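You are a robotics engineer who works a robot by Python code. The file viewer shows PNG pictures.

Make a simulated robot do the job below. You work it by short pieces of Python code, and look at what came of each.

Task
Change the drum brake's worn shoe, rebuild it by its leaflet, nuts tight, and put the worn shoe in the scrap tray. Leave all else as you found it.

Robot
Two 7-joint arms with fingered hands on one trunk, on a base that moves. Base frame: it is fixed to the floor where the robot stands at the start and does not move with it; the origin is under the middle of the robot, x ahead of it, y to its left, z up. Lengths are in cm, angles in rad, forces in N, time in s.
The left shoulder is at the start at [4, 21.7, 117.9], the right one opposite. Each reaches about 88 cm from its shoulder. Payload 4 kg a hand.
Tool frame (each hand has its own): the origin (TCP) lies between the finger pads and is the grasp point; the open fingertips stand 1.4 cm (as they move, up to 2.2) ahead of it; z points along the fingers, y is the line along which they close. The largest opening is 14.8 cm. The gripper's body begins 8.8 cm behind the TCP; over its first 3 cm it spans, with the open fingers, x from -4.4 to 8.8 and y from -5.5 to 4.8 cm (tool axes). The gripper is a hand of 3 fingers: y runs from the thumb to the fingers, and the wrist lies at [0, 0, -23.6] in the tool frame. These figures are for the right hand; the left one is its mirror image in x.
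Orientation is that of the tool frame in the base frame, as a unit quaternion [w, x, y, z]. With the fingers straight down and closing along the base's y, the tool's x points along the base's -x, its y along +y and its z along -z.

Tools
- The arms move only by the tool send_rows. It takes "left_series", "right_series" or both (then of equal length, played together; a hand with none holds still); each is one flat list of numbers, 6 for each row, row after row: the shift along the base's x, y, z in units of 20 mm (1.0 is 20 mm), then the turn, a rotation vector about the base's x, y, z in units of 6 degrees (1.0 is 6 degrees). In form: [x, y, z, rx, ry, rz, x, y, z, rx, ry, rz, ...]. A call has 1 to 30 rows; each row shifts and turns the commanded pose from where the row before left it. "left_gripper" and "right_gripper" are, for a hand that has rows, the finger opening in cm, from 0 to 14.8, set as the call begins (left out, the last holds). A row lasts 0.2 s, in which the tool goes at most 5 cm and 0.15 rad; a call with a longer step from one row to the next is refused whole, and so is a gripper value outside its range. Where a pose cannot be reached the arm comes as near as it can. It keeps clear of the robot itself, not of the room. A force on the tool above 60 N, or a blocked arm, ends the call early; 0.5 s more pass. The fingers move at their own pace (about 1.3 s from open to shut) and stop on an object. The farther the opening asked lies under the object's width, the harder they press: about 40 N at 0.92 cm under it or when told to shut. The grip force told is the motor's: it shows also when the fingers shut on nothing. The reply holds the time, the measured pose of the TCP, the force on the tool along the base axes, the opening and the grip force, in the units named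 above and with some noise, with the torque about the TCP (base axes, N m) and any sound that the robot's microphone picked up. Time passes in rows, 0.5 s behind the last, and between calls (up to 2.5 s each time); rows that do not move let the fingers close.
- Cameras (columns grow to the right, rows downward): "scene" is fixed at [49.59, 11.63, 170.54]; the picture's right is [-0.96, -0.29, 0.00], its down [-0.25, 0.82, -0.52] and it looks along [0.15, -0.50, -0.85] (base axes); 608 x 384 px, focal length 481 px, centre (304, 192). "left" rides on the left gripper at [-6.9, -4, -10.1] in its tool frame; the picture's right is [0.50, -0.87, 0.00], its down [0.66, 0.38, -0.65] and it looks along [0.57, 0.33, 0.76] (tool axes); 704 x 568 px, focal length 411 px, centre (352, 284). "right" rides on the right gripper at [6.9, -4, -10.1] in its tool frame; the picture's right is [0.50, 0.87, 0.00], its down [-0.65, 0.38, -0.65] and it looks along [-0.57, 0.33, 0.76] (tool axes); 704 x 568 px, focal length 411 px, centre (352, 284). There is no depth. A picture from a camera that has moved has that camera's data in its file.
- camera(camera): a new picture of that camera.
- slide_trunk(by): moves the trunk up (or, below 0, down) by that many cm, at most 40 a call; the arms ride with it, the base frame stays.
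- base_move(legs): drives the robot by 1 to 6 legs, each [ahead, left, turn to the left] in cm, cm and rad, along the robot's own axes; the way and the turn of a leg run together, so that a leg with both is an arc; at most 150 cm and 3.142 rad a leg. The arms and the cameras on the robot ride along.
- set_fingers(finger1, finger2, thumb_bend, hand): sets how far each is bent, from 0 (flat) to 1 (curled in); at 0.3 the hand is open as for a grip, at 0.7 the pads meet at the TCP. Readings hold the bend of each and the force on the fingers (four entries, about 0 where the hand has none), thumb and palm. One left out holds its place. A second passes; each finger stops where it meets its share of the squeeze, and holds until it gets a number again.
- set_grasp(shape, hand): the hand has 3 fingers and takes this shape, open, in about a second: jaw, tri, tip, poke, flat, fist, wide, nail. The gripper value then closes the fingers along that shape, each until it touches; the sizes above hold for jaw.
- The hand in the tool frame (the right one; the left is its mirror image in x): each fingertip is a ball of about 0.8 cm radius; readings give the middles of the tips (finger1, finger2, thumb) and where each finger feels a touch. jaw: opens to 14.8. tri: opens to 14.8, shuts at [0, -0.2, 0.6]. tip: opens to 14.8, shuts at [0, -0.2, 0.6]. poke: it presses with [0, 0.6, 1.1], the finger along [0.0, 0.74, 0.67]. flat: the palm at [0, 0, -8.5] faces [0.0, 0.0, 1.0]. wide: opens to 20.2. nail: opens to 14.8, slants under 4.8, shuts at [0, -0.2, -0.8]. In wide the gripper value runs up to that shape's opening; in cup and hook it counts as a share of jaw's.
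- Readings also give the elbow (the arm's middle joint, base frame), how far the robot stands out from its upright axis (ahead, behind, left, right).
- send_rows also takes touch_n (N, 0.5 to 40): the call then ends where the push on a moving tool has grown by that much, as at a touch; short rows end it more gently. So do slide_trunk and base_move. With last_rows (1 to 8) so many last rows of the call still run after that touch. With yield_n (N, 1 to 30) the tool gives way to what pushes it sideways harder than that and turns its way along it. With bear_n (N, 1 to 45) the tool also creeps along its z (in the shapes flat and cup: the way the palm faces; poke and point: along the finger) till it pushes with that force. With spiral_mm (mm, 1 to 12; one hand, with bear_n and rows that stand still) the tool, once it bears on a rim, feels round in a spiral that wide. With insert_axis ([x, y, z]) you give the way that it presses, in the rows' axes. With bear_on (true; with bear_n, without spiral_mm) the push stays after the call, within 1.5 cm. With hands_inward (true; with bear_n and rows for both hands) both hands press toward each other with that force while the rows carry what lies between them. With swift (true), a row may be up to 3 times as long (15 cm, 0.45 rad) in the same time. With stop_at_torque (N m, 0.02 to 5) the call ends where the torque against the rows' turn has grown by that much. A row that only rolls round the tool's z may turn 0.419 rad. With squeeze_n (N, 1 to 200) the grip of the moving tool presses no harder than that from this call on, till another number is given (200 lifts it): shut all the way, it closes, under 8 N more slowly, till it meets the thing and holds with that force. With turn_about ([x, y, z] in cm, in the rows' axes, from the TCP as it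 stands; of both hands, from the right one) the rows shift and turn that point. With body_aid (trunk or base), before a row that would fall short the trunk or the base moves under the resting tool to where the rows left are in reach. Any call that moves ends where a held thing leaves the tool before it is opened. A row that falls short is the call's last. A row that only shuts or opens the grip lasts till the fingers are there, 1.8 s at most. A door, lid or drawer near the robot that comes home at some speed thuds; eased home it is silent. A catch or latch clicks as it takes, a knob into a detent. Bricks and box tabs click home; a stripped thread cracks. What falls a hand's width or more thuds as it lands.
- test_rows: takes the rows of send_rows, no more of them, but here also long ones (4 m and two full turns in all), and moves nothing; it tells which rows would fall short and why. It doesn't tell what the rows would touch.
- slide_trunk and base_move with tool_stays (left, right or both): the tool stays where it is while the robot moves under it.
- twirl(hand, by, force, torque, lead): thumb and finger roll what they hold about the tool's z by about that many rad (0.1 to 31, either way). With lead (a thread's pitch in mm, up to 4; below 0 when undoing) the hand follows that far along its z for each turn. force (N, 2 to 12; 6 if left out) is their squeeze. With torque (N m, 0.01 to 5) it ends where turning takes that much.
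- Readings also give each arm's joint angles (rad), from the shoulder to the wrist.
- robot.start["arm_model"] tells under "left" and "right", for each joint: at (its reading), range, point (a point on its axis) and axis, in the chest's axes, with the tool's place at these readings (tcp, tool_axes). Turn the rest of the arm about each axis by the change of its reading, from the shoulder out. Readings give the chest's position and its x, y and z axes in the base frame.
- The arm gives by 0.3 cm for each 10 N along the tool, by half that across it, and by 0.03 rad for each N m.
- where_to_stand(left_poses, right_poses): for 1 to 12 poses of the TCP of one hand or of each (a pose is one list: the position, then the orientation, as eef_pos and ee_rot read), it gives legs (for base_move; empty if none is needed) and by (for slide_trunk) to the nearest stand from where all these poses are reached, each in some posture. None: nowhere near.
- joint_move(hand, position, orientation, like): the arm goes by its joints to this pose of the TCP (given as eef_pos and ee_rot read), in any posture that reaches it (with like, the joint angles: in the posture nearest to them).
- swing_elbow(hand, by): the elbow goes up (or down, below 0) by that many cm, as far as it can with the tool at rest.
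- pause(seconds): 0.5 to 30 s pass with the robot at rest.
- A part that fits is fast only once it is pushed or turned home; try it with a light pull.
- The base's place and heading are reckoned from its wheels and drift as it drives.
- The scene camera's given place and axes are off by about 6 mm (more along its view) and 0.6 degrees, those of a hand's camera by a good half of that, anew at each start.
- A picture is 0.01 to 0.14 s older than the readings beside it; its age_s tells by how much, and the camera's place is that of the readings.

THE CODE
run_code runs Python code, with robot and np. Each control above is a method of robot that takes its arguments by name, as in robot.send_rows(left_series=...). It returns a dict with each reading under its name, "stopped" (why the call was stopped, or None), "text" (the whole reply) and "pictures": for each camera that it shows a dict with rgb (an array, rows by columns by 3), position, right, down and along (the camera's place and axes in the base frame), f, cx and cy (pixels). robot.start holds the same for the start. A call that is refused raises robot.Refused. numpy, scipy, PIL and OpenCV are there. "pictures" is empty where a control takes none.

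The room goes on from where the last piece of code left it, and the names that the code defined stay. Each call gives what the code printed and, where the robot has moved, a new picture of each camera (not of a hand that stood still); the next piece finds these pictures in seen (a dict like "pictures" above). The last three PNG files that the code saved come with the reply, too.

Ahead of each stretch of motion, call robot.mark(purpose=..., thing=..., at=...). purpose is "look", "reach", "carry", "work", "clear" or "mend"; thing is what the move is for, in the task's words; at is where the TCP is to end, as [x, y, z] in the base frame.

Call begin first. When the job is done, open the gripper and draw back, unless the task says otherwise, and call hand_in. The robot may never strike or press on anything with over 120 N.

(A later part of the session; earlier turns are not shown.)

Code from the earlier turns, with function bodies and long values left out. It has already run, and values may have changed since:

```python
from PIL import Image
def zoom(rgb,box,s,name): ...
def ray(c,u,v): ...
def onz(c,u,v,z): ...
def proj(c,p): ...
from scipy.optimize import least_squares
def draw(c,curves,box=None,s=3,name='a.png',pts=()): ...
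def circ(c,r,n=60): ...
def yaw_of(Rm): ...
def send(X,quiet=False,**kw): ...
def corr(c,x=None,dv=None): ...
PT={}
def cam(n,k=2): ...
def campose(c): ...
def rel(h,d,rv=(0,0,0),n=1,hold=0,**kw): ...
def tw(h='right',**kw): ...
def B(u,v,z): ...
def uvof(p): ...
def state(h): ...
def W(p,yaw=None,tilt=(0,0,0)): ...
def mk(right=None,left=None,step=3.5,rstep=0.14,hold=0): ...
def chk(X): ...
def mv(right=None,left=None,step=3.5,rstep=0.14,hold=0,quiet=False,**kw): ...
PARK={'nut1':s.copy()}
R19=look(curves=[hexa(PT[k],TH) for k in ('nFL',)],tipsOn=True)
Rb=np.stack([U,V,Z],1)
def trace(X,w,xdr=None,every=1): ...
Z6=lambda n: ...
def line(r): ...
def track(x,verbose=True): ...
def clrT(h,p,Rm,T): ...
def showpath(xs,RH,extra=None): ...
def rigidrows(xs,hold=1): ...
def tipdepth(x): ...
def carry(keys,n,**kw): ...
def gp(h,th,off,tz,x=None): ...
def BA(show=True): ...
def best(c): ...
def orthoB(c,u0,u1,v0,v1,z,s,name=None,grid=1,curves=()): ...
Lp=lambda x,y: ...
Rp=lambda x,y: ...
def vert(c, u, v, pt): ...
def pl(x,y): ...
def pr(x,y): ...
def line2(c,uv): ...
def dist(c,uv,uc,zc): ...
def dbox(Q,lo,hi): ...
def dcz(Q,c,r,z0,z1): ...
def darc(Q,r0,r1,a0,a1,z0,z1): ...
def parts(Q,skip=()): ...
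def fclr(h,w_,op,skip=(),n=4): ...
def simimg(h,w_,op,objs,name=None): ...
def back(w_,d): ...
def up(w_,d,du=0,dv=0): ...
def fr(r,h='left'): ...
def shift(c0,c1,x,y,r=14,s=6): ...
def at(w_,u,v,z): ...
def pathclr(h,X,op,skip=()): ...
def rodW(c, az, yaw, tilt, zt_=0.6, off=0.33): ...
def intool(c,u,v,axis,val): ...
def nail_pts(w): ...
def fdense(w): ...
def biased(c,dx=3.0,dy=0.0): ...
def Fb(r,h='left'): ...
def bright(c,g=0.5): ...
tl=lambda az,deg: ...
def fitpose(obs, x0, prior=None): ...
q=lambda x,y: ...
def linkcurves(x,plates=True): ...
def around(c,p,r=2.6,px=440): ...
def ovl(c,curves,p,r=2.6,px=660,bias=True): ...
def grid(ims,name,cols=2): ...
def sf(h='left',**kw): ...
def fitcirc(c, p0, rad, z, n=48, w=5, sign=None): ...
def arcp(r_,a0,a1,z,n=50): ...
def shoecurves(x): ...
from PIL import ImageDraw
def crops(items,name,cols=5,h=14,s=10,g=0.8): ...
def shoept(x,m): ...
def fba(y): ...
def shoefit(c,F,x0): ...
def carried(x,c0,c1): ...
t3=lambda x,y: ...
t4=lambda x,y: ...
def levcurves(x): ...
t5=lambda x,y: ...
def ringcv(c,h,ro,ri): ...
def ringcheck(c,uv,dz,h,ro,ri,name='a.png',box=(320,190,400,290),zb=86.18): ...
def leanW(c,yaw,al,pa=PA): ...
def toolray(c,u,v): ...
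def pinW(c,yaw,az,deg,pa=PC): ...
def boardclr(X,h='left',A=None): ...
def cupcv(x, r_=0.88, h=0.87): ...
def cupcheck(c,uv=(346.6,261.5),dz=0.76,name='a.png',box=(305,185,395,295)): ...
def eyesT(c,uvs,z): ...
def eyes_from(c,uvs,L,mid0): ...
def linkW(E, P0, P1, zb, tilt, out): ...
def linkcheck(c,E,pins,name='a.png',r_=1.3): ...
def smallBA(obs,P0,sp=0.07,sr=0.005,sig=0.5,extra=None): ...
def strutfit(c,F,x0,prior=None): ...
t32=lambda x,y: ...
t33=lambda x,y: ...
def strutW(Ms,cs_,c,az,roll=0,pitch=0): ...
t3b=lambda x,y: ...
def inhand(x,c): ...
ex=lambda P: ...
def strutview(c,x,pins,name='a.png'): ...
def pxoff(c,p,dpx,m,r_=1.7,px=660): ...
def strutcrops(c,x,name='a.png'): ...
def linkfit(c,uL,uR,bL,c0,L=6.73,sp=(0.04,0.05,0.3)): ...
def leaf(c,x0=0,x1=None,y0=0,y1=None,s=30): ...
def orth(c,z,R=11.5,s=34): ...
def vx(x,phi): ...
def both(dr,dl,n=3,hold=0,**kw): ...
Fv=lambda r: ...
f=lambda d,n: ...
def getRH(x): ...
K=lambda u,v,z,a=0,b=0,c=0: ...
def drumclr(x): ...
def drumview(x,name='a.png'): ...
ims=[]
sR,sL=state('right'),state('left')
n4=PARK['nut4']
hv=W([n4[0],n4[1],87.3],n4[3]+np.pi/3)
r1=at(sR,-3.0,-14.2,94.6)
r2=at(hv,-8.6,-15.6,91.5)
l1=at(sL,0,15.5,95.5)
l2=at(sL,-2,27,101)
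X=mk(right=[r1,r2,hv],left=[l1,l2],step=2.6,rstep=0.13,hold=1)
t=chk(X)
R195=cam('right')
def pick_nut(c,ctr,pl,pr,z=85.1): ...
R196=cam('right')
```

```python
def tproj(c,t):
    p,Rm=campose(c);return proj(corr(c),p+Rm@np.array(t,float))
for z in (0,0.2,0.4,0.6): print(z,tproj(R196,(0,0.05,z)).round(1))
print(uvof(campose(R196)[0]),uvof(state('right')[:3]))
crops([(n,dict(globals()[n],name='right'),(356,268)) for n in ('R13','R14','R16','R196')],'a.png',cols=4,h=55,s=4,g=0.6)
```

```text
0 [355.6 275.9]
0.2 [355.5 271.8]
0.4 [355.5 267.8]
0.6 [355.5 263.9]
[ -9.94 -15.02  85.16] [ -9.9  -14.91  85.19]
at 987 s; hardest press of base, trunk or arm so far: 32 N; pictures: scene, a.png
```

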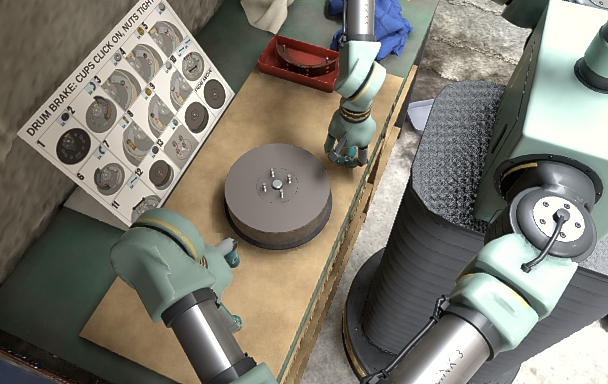

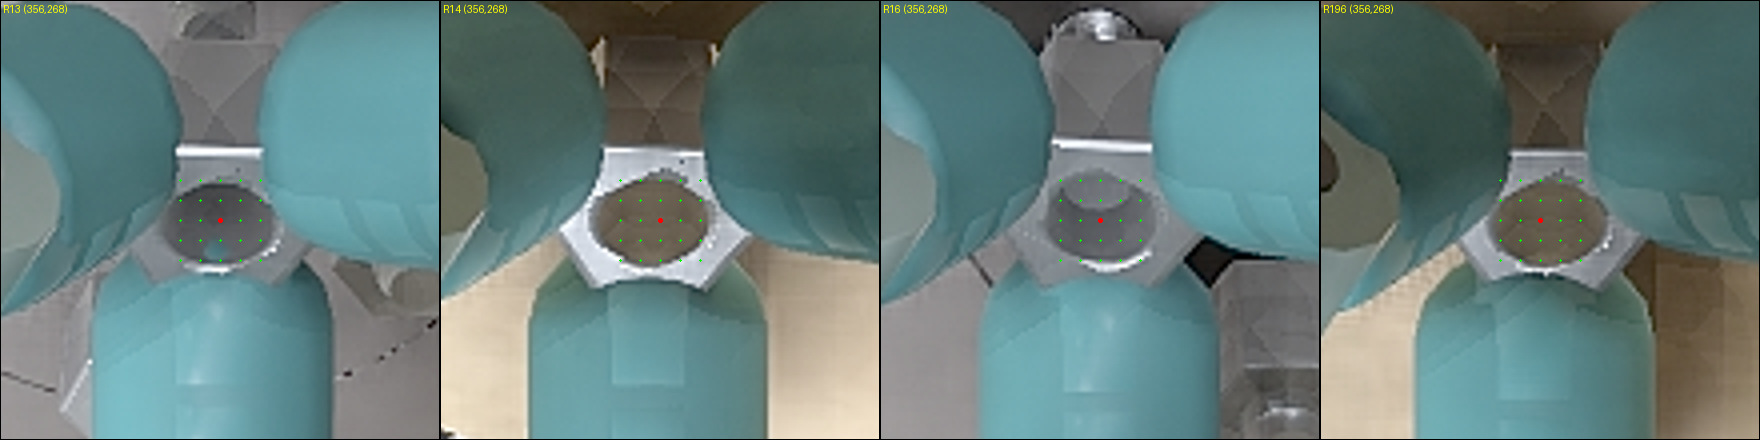

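```python
def carry_nut(k,yaw=4.55,zh=95.0):
    s=state('right');P=PT['s'+k];q=uvof(s[:3]);t=uvof(P)
    robot.mark(purpose='carry',thing='drum nut',at=[float(P[0]),float(P[1]),92.6])
    m=q[:2]/np.linalg.norm(q[:2])*14.0;dy=yaw-s[3]
    e=t[:2]+(m-t[:2])/np.linalg.norm(m-t[:2])*3.0
    wp=[up(s,2.2),W(B(m[0],m[1],93.8),s[3]+dy*.45),W(B(e[0],e[1],95.7),s[3]+dy*.9),W([P[0],P[1],zh],yaw)]
    X=mk(right=wp,step=2.6,hold=2);trace(X,{'right':1.2},K(0,0,90.3));t_=chk(X);assert t_.startswith('every'),t_
    r=send(X,quiet=True);fr(r,'right');return r
def studview(c,k,name='a.png'):
    cv=[circ(PT['s'+j],0.3) for j in ('FL','FR','NL','NR')]+[circ(np.r_[PT['s'+j][:2],90.25],0.485) for j in ('FL','FR','NL','NR')]
    draw(corr(bright(c,0.7)),cv,(215,90,495,370),3.6,name)
    print('tcp',uvof(campose(c)[0]).round(2),'cmd',uvof(state('right')[:3]).round(2),{j:proj(corr(c),PT['s'+j]).round(1).tolist() for j in ('FL','FR','NL','NR')})
r=carry_nut('FL')
R197=cam('right');studview(R197,'FL')
```

```text
right 16 rows; min clearance shelf,brake,tray,mat,drum [15.2  1.5 16.3  0.6  2.5] at [ 5 13  0  0  6]
t 989.9 p [ 1.84  1.63 94.85] Fm [0.3 0.3 0.1] w 1.05 gf 12.2 ff [11.0, 10.3, 0.1, 0.0, 10.9, 0.1] tips [[1.17, 0.59, 0.65], [-1.28, 0.68, 0.49], [-0.06, -1.14, 0.59]] touch [[0.65, 0.46, 0.55], [-0.74, 0.37, 0.45], [0.06, -0.66, 0.62]] 
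tcp [ 1.89  1.63 94.98] cmd [ 1.88  1.71 94.91] {'FL': [354.6, 223.9], 'FR': [314.4, 291.3], 'NL': [256.3, 181.0], 'NR': [226.5, 259.3]}
at 990 s; hardest press of base, trunk or arm so far: 32 N; pictures: scene, right, a.png
```

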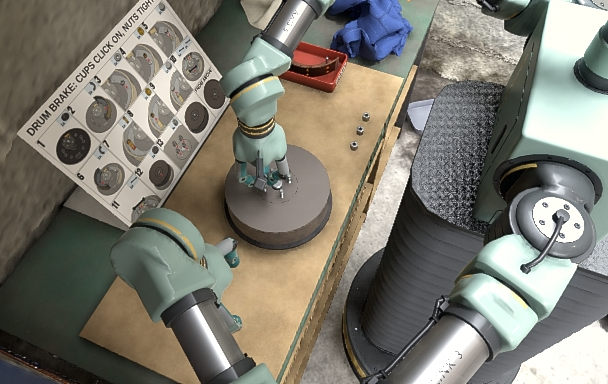

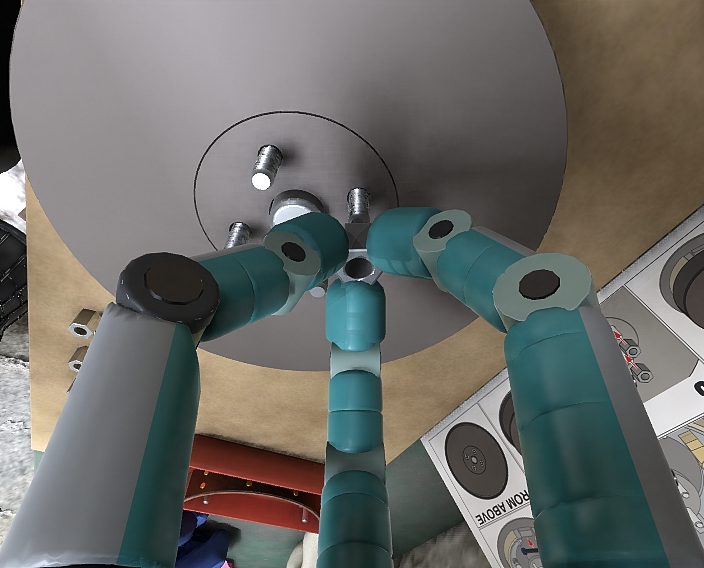

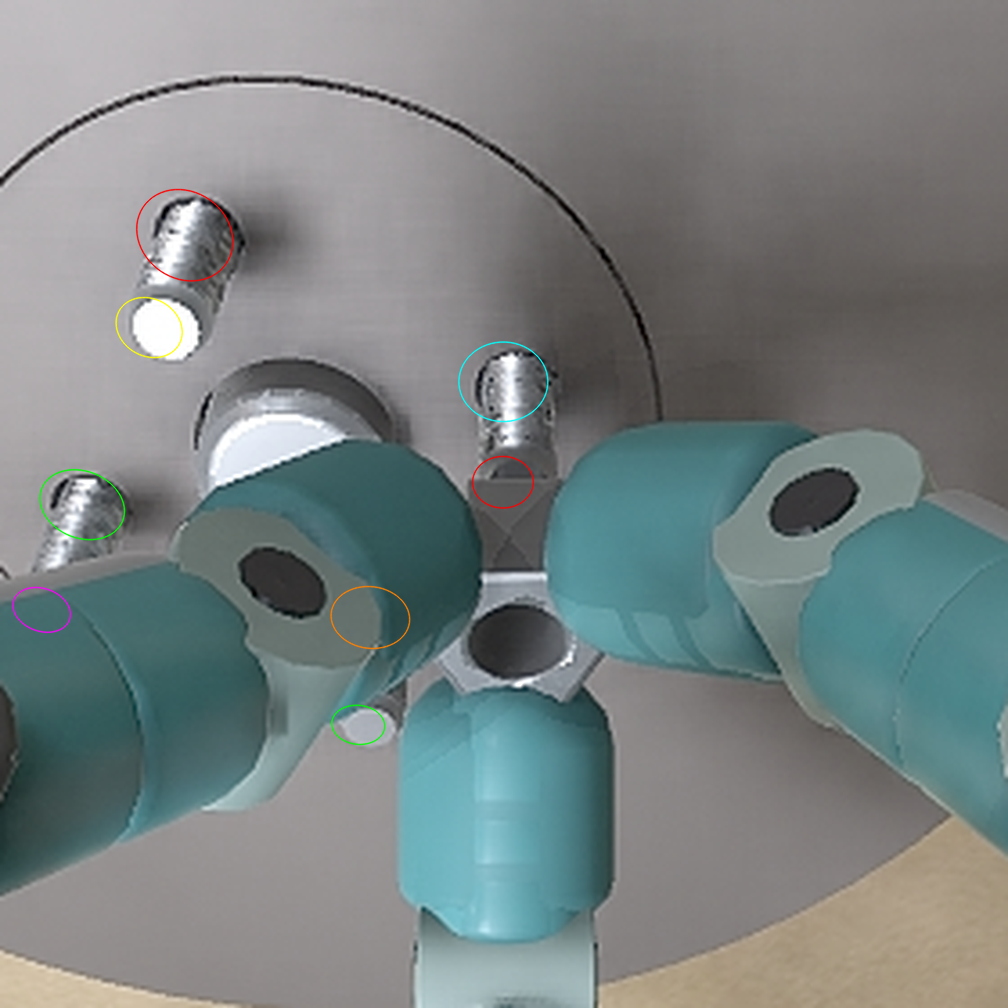

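```python
def nutoff(c,k,dpx,edge,zb=1.85):
    cc=corr(c);p,Rm=campose(c)
    nb=onz(cc,*edge,p[2]-zb)+Rm@np.array([-0.866,0.5,0])*0.75
    st=onz(cc,*(proj(cc,PT['s'+k])+dpx),92.24);d=st-nb;d[2]=0
    print('nut in tool',((nb-p)@Rm).round(2),'offset uv',(Rb.T@d).round(2));return d
d=nutoff(R197,'FL',(3.4,0.3),(357.4,223))
def lower_nut(d):
    s=state('right');w1=s.copy();w1[:3]+=d;w1[2]=94.35;w2=w1.copy();w2[2]=92.2
    X1=mk(right=[w1],step=0.4);n=9
    X={'right':np.r_[X1['right'],np.tile([0,0,-2.15/2/n,0,0,0],(n,1))]}
    r=send(X,quiet=True,touch_n=3);fr(r,'right');return r
if np.linalg.norm(d)<0.3:
    r=lower_nut(d)
    R198=cam('right');zoom(bright(R198,0.6)['rgb'],(250,160,460,370),4,'a.png')
```

```text
nut in tool [0.02 0.11 1.85] offset uv [-0.03  0.13  0.  ]
t 992.8 p [ 1.84  1.87 92.57] Fm [-1.7  0.3  1.5] w 1.06 gf 12.3 ff [10.7, 11.3, 0.0, 0.1, 12.2, 0.0] tips [[1.06, 0.61, 0.59], [-1.07, 0.65, 0.51], [-0.05, -1.27, 0.61]] touch [[0.68, 0.42, 0.46], [-0.74, 0.34, 0.56], [0.03, -0.67, 0.67]] stopped in row 11 (right hand): the force on the tool changed by as much as was asked; the commanded pose now lies on the row's line, as far along as the tool got
at 993 s; hardest press of base, trunk or arm so far: 32 N; pictures: scene, right, a.png
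```

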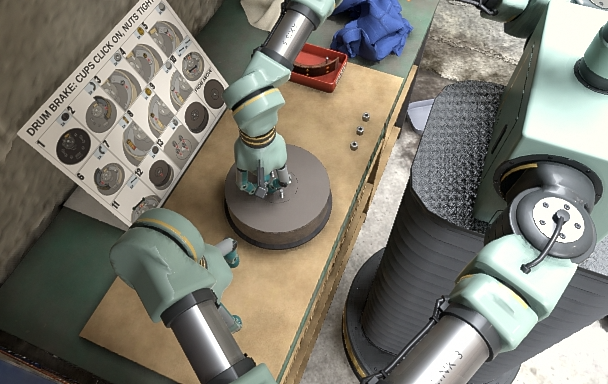

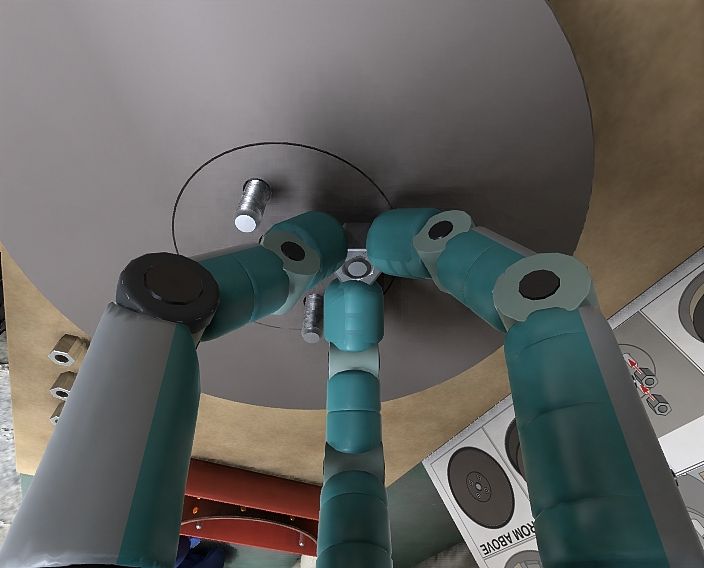

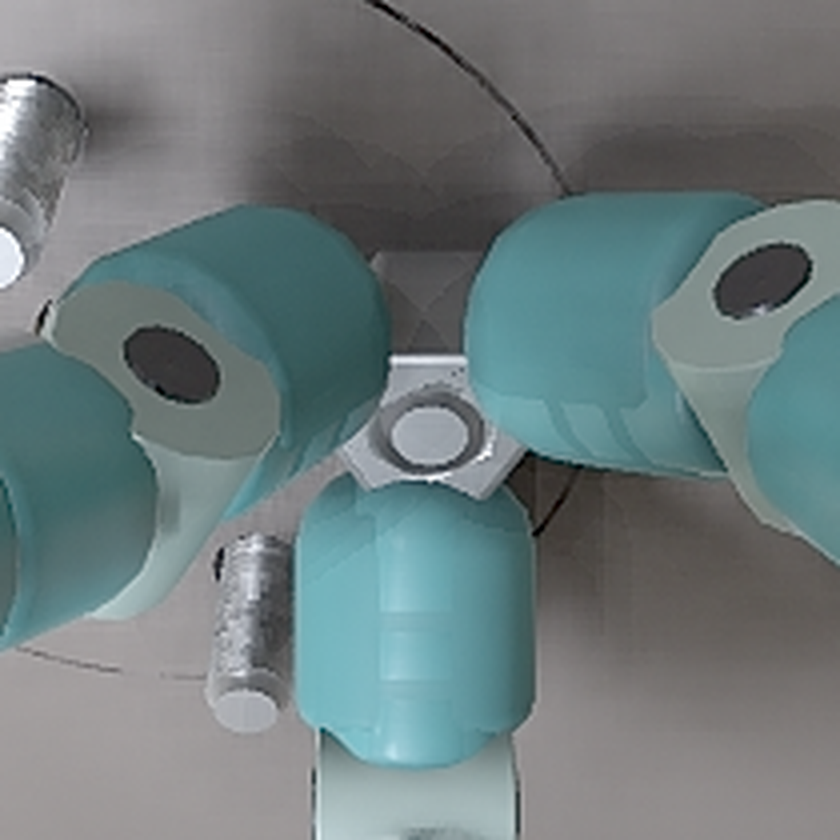

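```python
s=state('right')
robot.mark(purpose='work',thing='drum nut',at=[float(s[0]),float(s[1]),92.25])
r=tw(by=24,force=10,lead=1.25)
R199=cam('right');zoom(bright(R199,0.6)['rgb'],(250,160,460,370),4,'a.png');print(state('right'))
```

```text
t=1083.6 stop=it turns too hard, or the strokes slip, at about 0.25 N m
 right p=[70.93, -34.99, 92.15] yaw=-0.342 z=[-0.022, 0.002, -1.0] F=[-0.9, -1.1, -1.0] T=[-0.01, 0.01, -0.03] w=1.9 gf=0.0 ff=[0.1, 0.5, 0.0, 0.1, 2.0, 0.1]
  >> right_mean force: [0.65, -1.1, -1.24]
  >> right_touch: [-, [-0.26, 0.61, 0.38], [0.05, -0.83, 0.52]]
  >> hardest press of base, trunk or arm so far: 32 N
  >> stops so far: 1, the hardest at 89 N
  >> fingers rolled: 19.897
  >> strokes: 10
[[1.67, 0.01, 0.51], [-0.59, 1.26, 0.26], [-0.03, -1.49, 0.41]]
[ 70.9  -34.88  92.18  -0.34  -0.     0.02   0.  ]
at 1084 s; hardest press of base, trunk or arm so far: 32 N; pictures: scene, right, a.png
```

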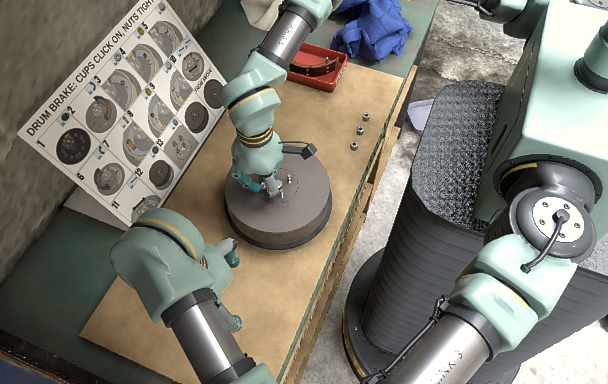

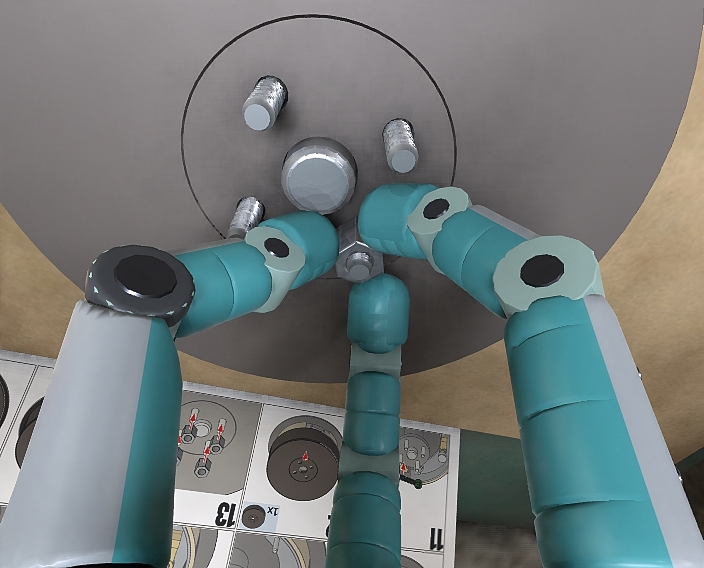

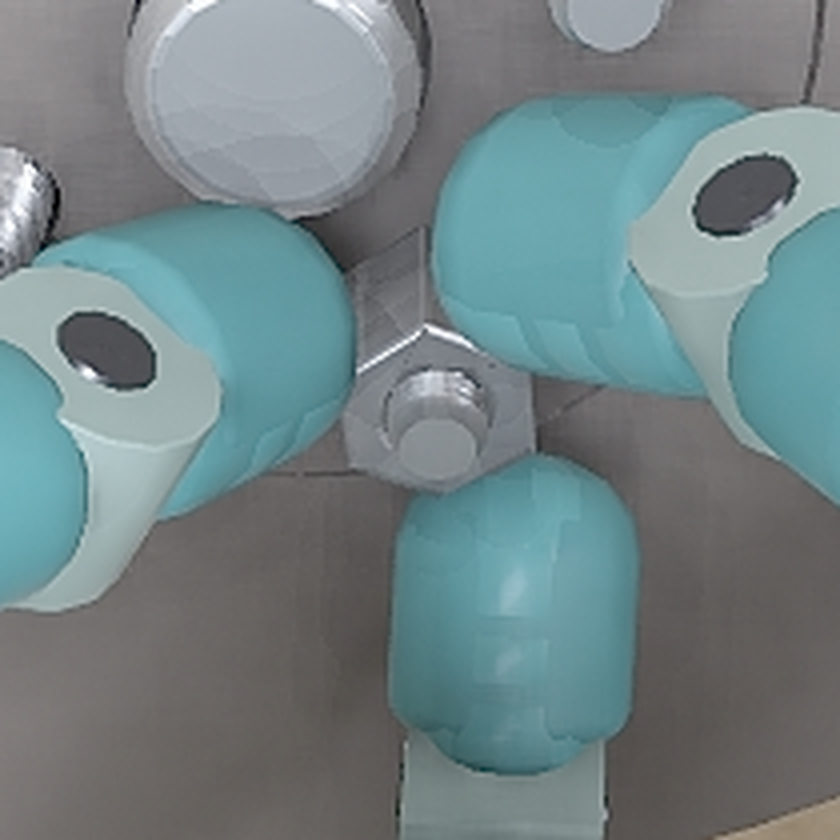

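```python
def hexyaw(c,pts,z=91.8):
    cc=corr(c);P=np.array([onz(cc,*q,z) for q in pts])[:,:2]
    def f(y):
        d=P-y[:2];a=np.arctan2(d[:,1],d[:,0]);k=np.round((a-y[2])/(np.pi/3));b=y[2]+k*np.pi/3
        return (P-y[:2]-y[3]*np.c_[np.cos(b),np.sin(b)]).ravel()
    c0=min((PT['s'+k][:2] for k in ('FL','FR','NL','NR')),key=lambda q:np.linalg.norm(q-P.mean(0)));d=P[0]-c0
    so=least_squares(f,[*c0,np.arctan2(d[1],d[0]),0.85]);print('vertex az mod 60deg %.3f r %.2f res %.2f'%(so.x[2]%(np.pi/3),so.x[3],np.abs(so.fun).max()),uvof(np.r_[so.x[:2],z]).round(2));return so.x[2]%(np.pi/3)
crops([('now',R199,(360,262)),('R19',dict(R19,name='right'),(352,238))],'a.png',cols=2,h=40,s=9,g=0.6)
```

```text
at 1084 s; hardest press of base, trunk or arm so far: 32 N; pictures: a.png
```

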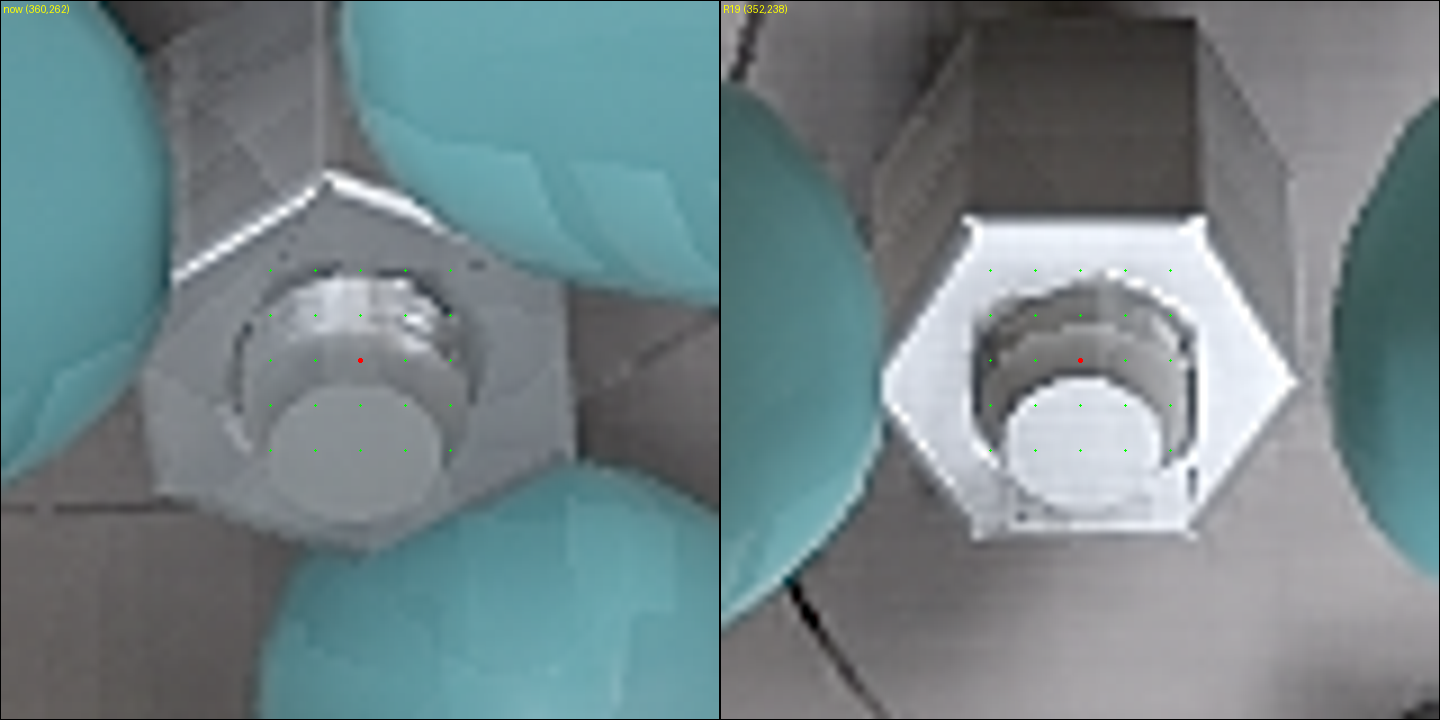

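```python
g9=lambda c0,P,o=0:[(c0[0]+(x-o-360)/9,c0[1]+(y-360)/9) for x,y in P]
a_now=hexyaw(R199,g9((360,262),[(328,170),(156,492),(372,552),(576,452)]))
c19=dict(R19,name='right')
a_old=hexyaw(c19,g9((352,238),[(966,215),(1205,215),(1299,380),(1195,538),(972,540),(880,382)],720))
print('at pick-up', (4.55)%(np.pi/3), yaw_of(campose(R198)[1])%(np.pi/3), yaw_of(campose(c19)[1])%(np.pi/3))
for c,top,ctr in ((R199,(359.5,272),(359.9,263.8)),(c19,(352.3,247.3),(353,240.3))):
    cc=corr(c);P=onz(cc,*top,92.24);o,d=ray(cc,*ctr);t=np.dot(P[:2]-o[:2],d[:2])/np.dot(d[:2],d[:2]);print('nut top',(o+t*d)[2].round(2))
```

```text
vertex az mod 60deg 0.292 r 0.85 res 0.03 [ 1.92  1.9  91.8 ]
vertex az mod 60deg 0.949 r 0.85 res 0.05 [ 1.71  1.84 91.8 ]
at pick-up 0.3612097952136093 0.3592113010916287 0.948882664182729
nut top 91.83
nut top 91.83
at 1084 s; hardest press of base, trunk or arm so far: 32 N; pictures: none, as the robot has not moved
```

```python
s=state('right');w=s.copy();w[2]=92.3;w[4:]=0;w[3]=0.292;w[:2]=B(1.86,1.8,0)[:2]
r=mv(right=[w],step=0.5,rstep=0.14,right_gripper=2.0,squeeze_n=200,touch_n=8,quiet=True);fr(r,'right')
R200=cam('right')
r=tw(by=1.0,force=12)
R201=cam('right');print(state('right'))
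crops([('before',R200,(357,258)),('after',R201,(357,258))],'a.png',cols=2,h=40,s=9,g=0.6)
```

```text
t 1085.5 p [ 1.91  1.88 92.2 ] Fm [ 0.7 -0.   1.4] w 1.96 gf 0.1 ff [2.2, 0.6, 0.1, 0.0, 2.4, 0.0] tips [[1.59, 0.28, 0.34], [-0.73, 1.36, 0.47], [-0.09, -1.39, 0.43]] touch [[1.7, -0.37, 1.33], [-0.44, 0.76, 0.62], [-0.06, -0.75, 0.5]] 
t=1105.7 stop=None
 right p=[70.92, -34.71, 93.03] yaw=0.354 z=[-0.003, -0.015, -1.0] F=[7.0, -0.7, 2.6] T=[0.0, 0.02, 0.02] w=4.57 gf=0.0 ff=[7.2, 0.0, 0.0, 0.0, 0.0, 0.1]
  >> right_mean force: [3.4, 0.25, 1.46]
  >> right_touch: [[3.09, 1.47, 0.82], -, -]
  >> hardest press of base, trunk or arm so far: 32 N
  >> stops so far: 1, the hardest at 89 N
  >> fingers rolled: 0.995
  >> strokes: 2
[[2.51, 1.38, 0.52], [-2.74, 1.5, 0.56], [0.02, -3.09, 0.67]]
[ 70.58 -34.65  92.95   0.35  -0.01   0.     0.  ]
at 1106 s; hardest press of base, trunk or arm so far: 32 N; pictures: scene, right, a.png
```

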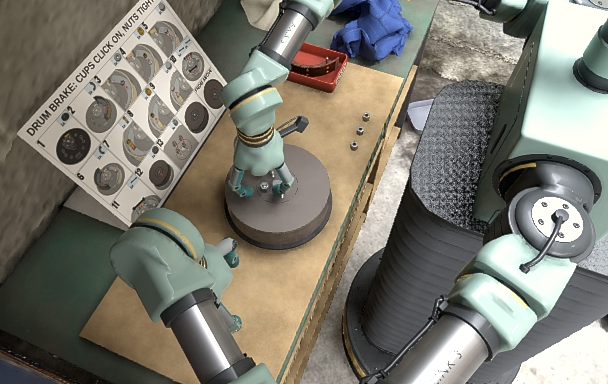

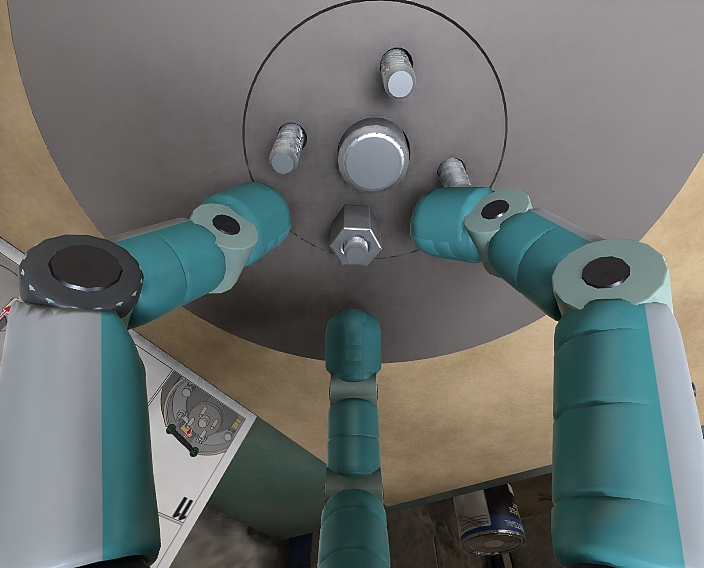

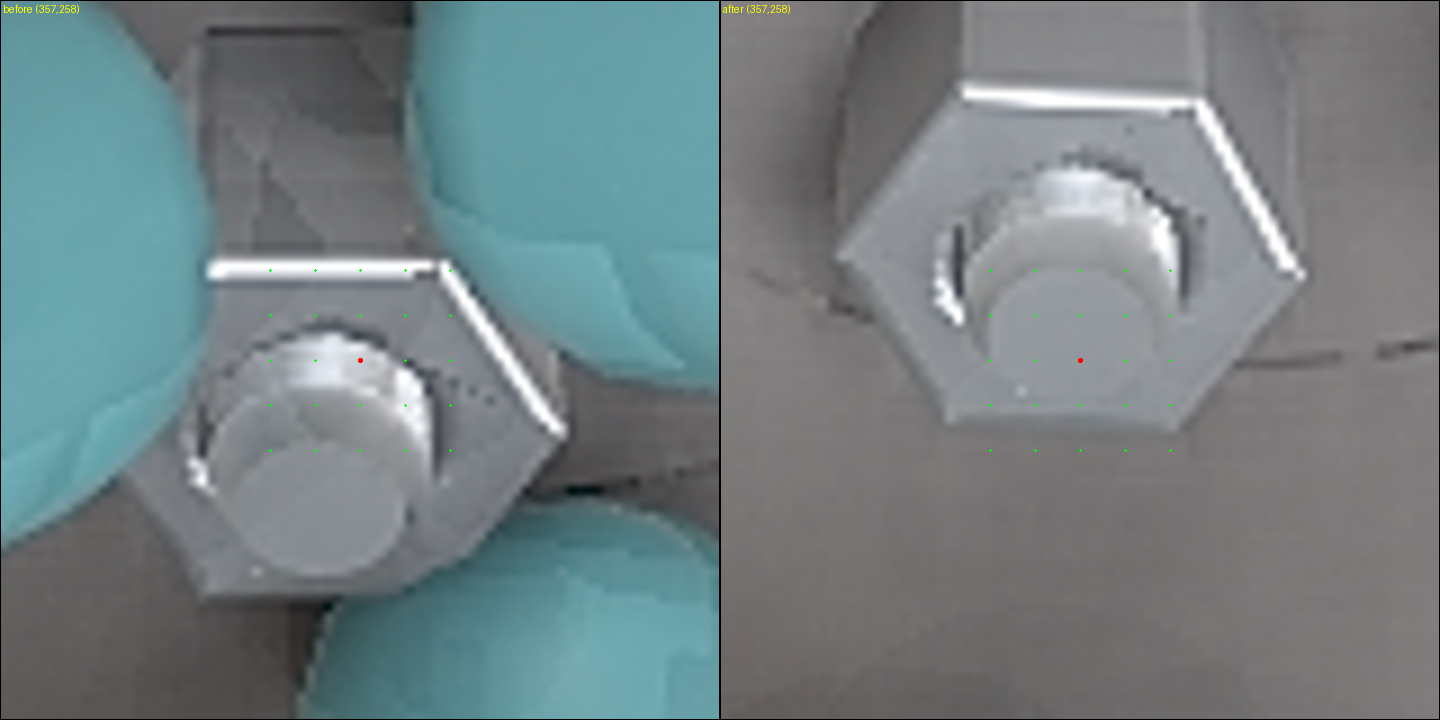

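```python
cc=corr(R201);p,Rm=campose(R201);st=onz(cc,356.6,256.6,92.24);print(uvof(st).round(2),uvof(p).round(2),uvof(PT['sFL']).round(2))
s=state('right');w=s.copy();w[:2]=(st[:2]+PT['sFL'][:2])/2;w[3]=0.30;w[4:]=0
robot.mark(purpose='mend',thing='drum nut',at=[float(w[0]),float(w[1]),92.1])
r=mv(right=[w],step=0.3,hold=1,right_gripper=2.3,squeeze_n=200,quiet=True);fr(r,'right')
w[2]=92.1
r=mv(right=[w],step=0.4,touch_n=5,quiet=True);fr(r,'right')
R202=cam('right');zoom(bright(R202,0.6)['rgb'],(250,130,460,340),4,'a.png')
```

```text
[ 1.91  1.94 92.24] [ 2.04  1.99 93.05] [ 1.85  1.72 92.24]
t 1106.7 p [ 1.93  1.83 93.  ] Fm [ 1.1  0.5 -0.2] w 1.15 gf 0.1 ff [0.1, 0.0, 0.1, 0.0, 0.1, 0.1] tips [[0.56, 0.27, -0.04], [-0.6, 0.29, -0.02], [0.0, -1.03, 0.26]] touch None 
t 1108.3 p [ 2.    1.79 92.16] Fm [2.6 0.5 3.1] w 2.27 gf 0.1 ff [3.6, 0.1, 0.0, 0.0, 0.0, 0.1] tips [[1.49, 0.88, 0.49], [-1.72, 0.91, 0.66], [-0.05, -1.93, 0.58]] touch [[3.16, 1.45, 0.0], None, None]
at 1108 s; hardest press of base, trunk or arm so far: 32 N; pictures: scene, right, a.png
```

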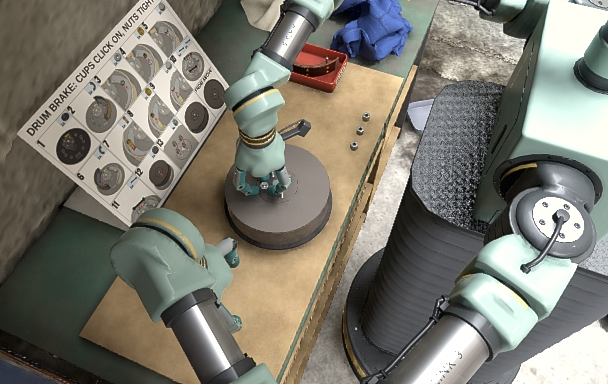

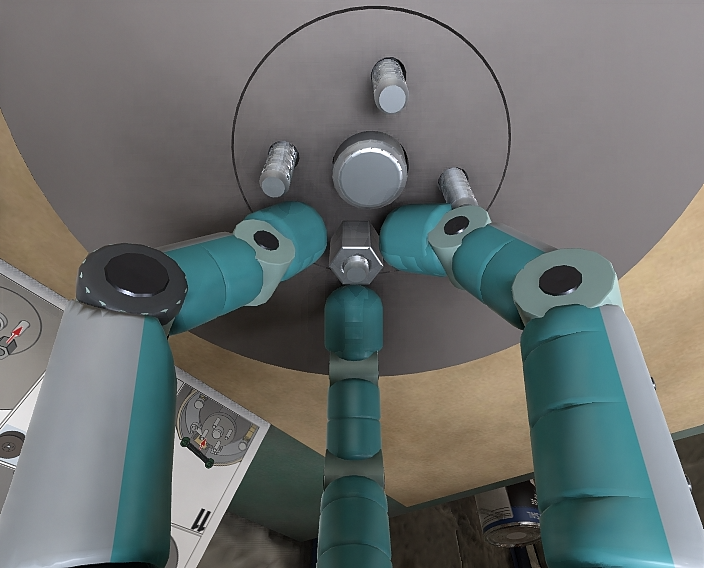

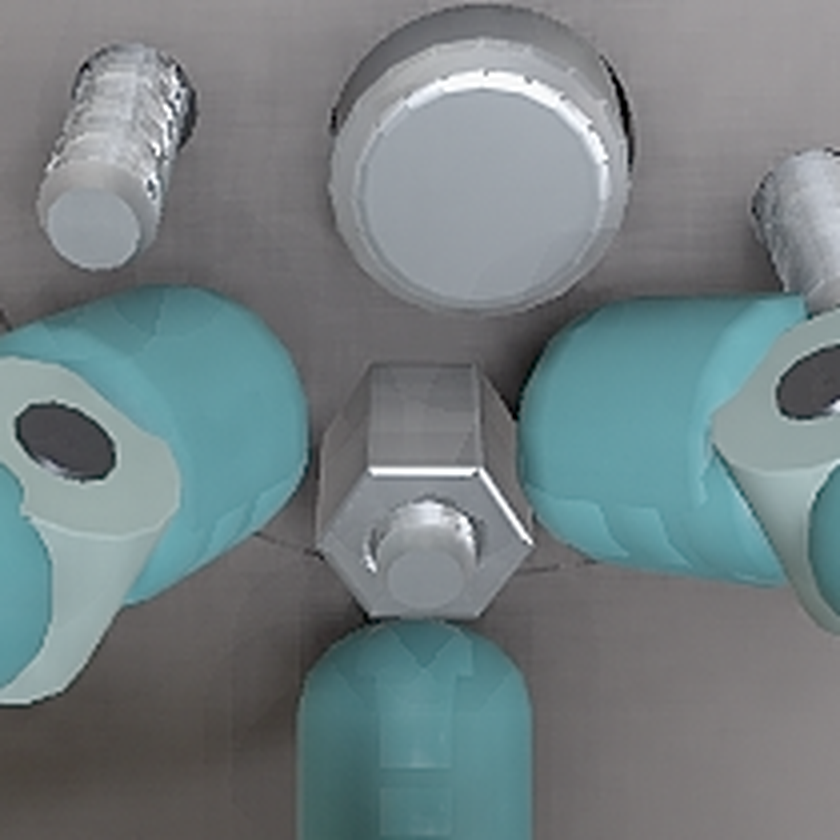

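```python
robot.mark(purpose='work',thing='drum nut',at=[float(w[0]),float(w[1]),92.1])
r=rel('right',[0,0,0],n=2,right_gripper=0,squeeze_n=22,quiet=True);fr(r,'right');T0=r['right_wrist_torque'][2];print(r['right_wrist_torque'])
R203=cam('right')
r=rel('right',[0,0,0],rv=(0,0,-0.6),n=15,stop_at_torque=0.3,quiet=True);fr(r,'right');print(r['right_wrist_torque'],state('right')[3])
R204=cam('right')
crops([('before',R203,(357,258)),('after',R204,(357,258))],'a.png',cols=2,h=60,s=6,g=0.6)
```

```text
t 1110.1 p [ 2.02  1.83 91.91] Fm [0.3 0.5 1. ] w 1.29 gf 15.2 ff [15.8, 13.3, 0.0, 0.0, 13.2, 0.1] tips [[0.96, 0.62, 0.55], [-1.07, 0.74, 0.51], [-0.04, -1.31, 0.49]] touch [[0.59, 0.41, 0.52], [-0.64, 0.42, 0.46], [0.01, -0.83, 0.54]] 
[-0.02, 0.06, 0.01]
t 1114.2 p [ 2.07  1.8  91.92] Fm [2.3 1.3 0.4] w 1.17 gf 21.9 ff [22.6, 23.2, 0.0, 0.1, 22.9, 0.0] tips [[1.17, 0.5, 0.55], [-0.97, 0.76, 0.52], [-0.04, -1.31, 0.49]] touch [[0.71, 0.34, 0.47], [-0.65, 0.47, 0.5], [0.19, -0.72, 0.48]] stopped in row 13 (right hand): the torque grew by the amount asked; the commanded pose is now the measured one
[0.02, 0.01, 0.32] -0.16435211884212048
at 1114 s; hardest press of base, trunk or arm so far: 32 N; pictures: scene, right, a.png
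```

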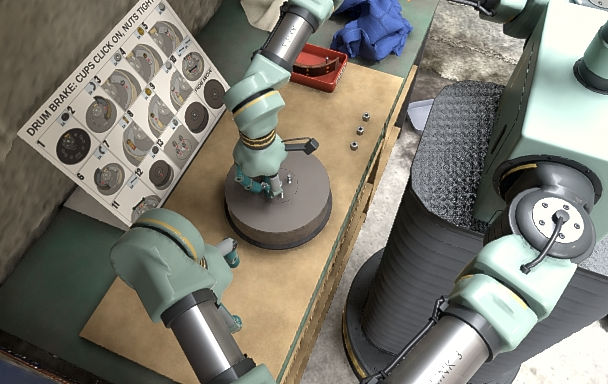

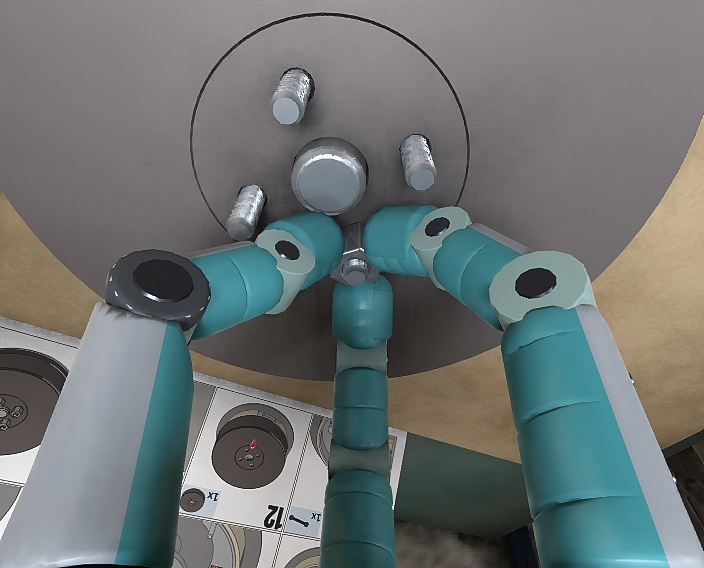

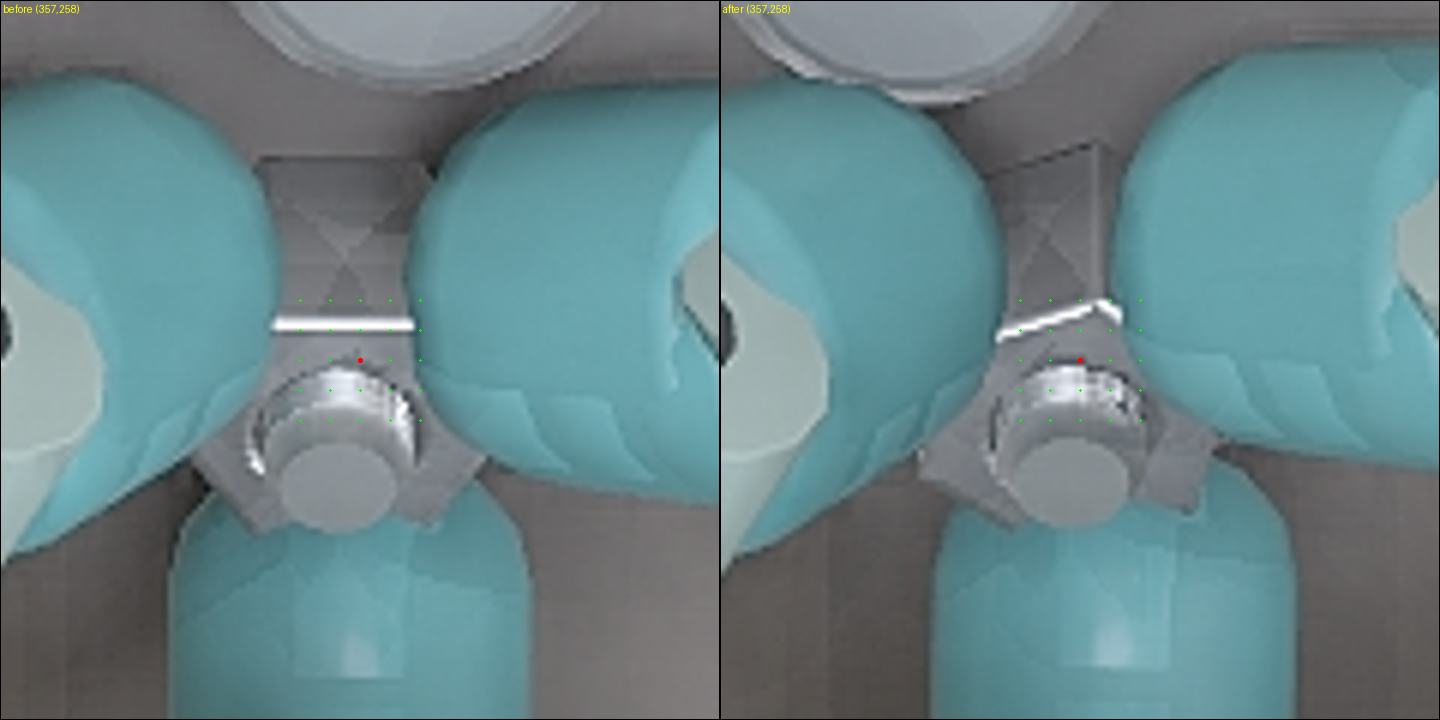

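```python
def fetch_nut(i,dyaw=0.0):
    s=state('right');n=PARK['nut%d'%i];hv=W([n[0],n[1],87.3],n[3]+dyaw);q=uvof(hv[:3]);t=uvof(s[:3])
    robot.mark(purpose='clear',thing='drum nut',at=[float(s[0]),float(s[1]),94.5])
    w=s.copy();w[2]=94.2;w[4:]=0
    X=mk(right=[w],step=0.8);X['right']=np.r_[Z6(1),X['right']]
    r=send(X,quiet=True,right_gripper=1.9,squeeze_n=200);fr(r,'right')
    robot.mark(purpose='reach',thing='drum nut',at=[float(n[0]),float(n[1]),85.1])
    s=state('right');dy=hv[3]-s[3];m=q[:2]/np.linalg.norm(q[:2])*13.0
    wp=[W(B(*(t[:2]*0.7+m*0.3),95.2),s[3]+dy*.15),W(B(m[0],m[1],94.8),s[3]+dy*.5),W(B(*(q[:2]*0.93+m*0.07),90.5),s[3]+dy*.88),hv]
    X=mk(right=wp,step=3,rstep=0.14,hold=1);trace(X,{'right':2.4},K(0,0,90.3));t_=chk(X);assert t_.startswith('every'),t_
    r=send(X,quiet=True,right_gripper=2.4);fr(r,'right')
    c=cam('right');zoom(bright(c,0.7)['rgb'],(300,175,410,285),8,'a.png');return c
R205=fetch_nut(2)
```

```text
t 1116.4 p [ 2.05  1.85 94.16] Fm [-0.3 -0.1  0.8] w 2.09 gf 0.1 ff [0.0, 0.0, 0.1, 0.0, 0.0, 0.1] tips [[1.46, 0.81, 0.6], [-1.54, 0.94, 0.43], [0.0, -1.69, 0.49]] touch None 
right 25 rows; min clearance shelf,brake,tray,mat,drum [12.1  0.7  9.1  2.5  2.4] at [14  0 23 23  0]
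t 1122.3 p [ -9.75 -23.9   87.23] Fm [-0.4  0.4  0.6] w 2.57 gf 0.1 ff [0.1, 0.0, 0.0, 0.1, 0.0, 0.0] tips [[1.72, 1.04, 0.58], [-1.66, 1.09, 0.61], [0.04, -1.96, 0.55]] touch None
at 1122 s; hardest press of base, trunk or arm so far: 32 N; pictures: scene, right, a.png
```

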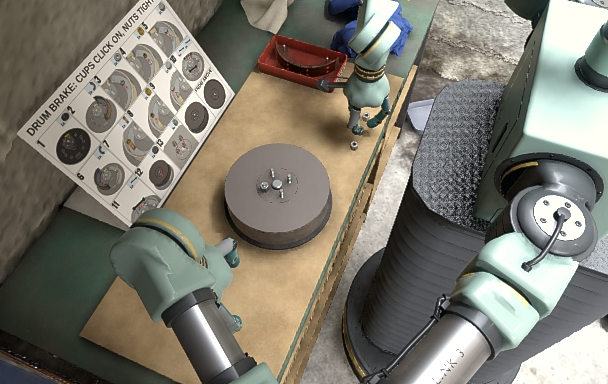

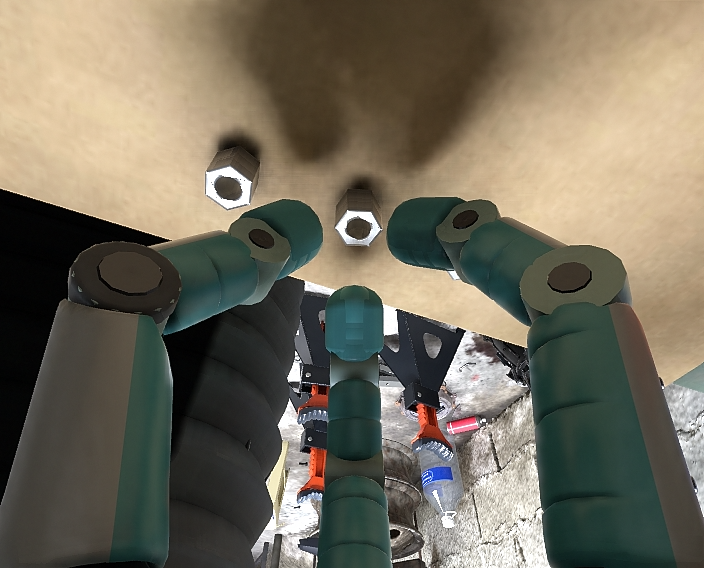

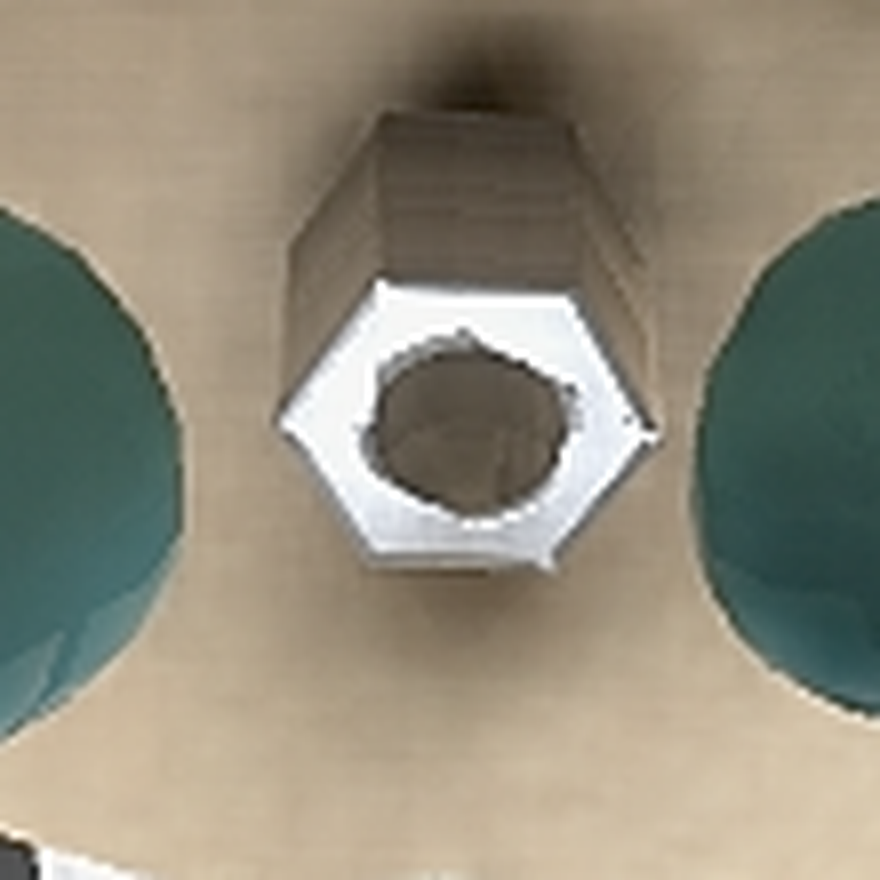

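```python
r=pick_nut(R205,(358.7,228.8),(334.6,227.9),(382.75,229.75))
assert r['right_gripper_force']>5 and r['right_grip_width']>0.9
r=carry_nut('NR',yaw=3.9)
R206=cam('right');studview(R206,'NR')
```

```text
off [ 0.04 -0.15 -2.55] turn -2.4 cmd-cam [0.06 0.13 0.04]
t 1125.2 p [ -9.87 -24.03  84.99] Fm [-0.1 -0.   0.1] w 1.35 gf 12.1 ff [10.2, 10.7, 0.0, 0.1, 10.2, 0.0] tips [[1.17, 0.6, 0.47], [-1.0, 0.6, 0.43], [0.0, -1.45, 0.44]] touch [[0.75, 0.28, 0.49], [-0.48, 0.3, 0.55], [-0.03, -0.82, 0.52]] 
right 17 rows; min clearance shelf,brake,tray,mat,drum [11.9  1.5  8.3  0.5  2.7] at [ 6 14  0  0  9]
t 1128.7 p [-1.93 -1.96 95.05] Fm [ 0.5  0.3 -0.2] w 1.35 gf 11.9 ff [9.8, 10.7, 0.0, 0.0, 10.0, 0.0] tips [[1.06, 0.59, 0.49], [-0.96, 0.5, 0.47], [0.0, -1.45, 0.44]] touch [[0.67, 0.44, 0.56], [-0.61, 0.27, 0.51], [0.07, -0.79, 0.54]] 
tcp [-1.89 -1.96 95.03] cmd [-1.87 -1.91 94.97] {'FL': [456.0, 98.3], 'FR': [458.5, 206.8], 'NL': [332.7, 121.1], 'NR': [354.7, 223.4]}
at 1129 s; hardest press of base, trunk or arm so far: 32 N; pictures: scene, right, a.png
```

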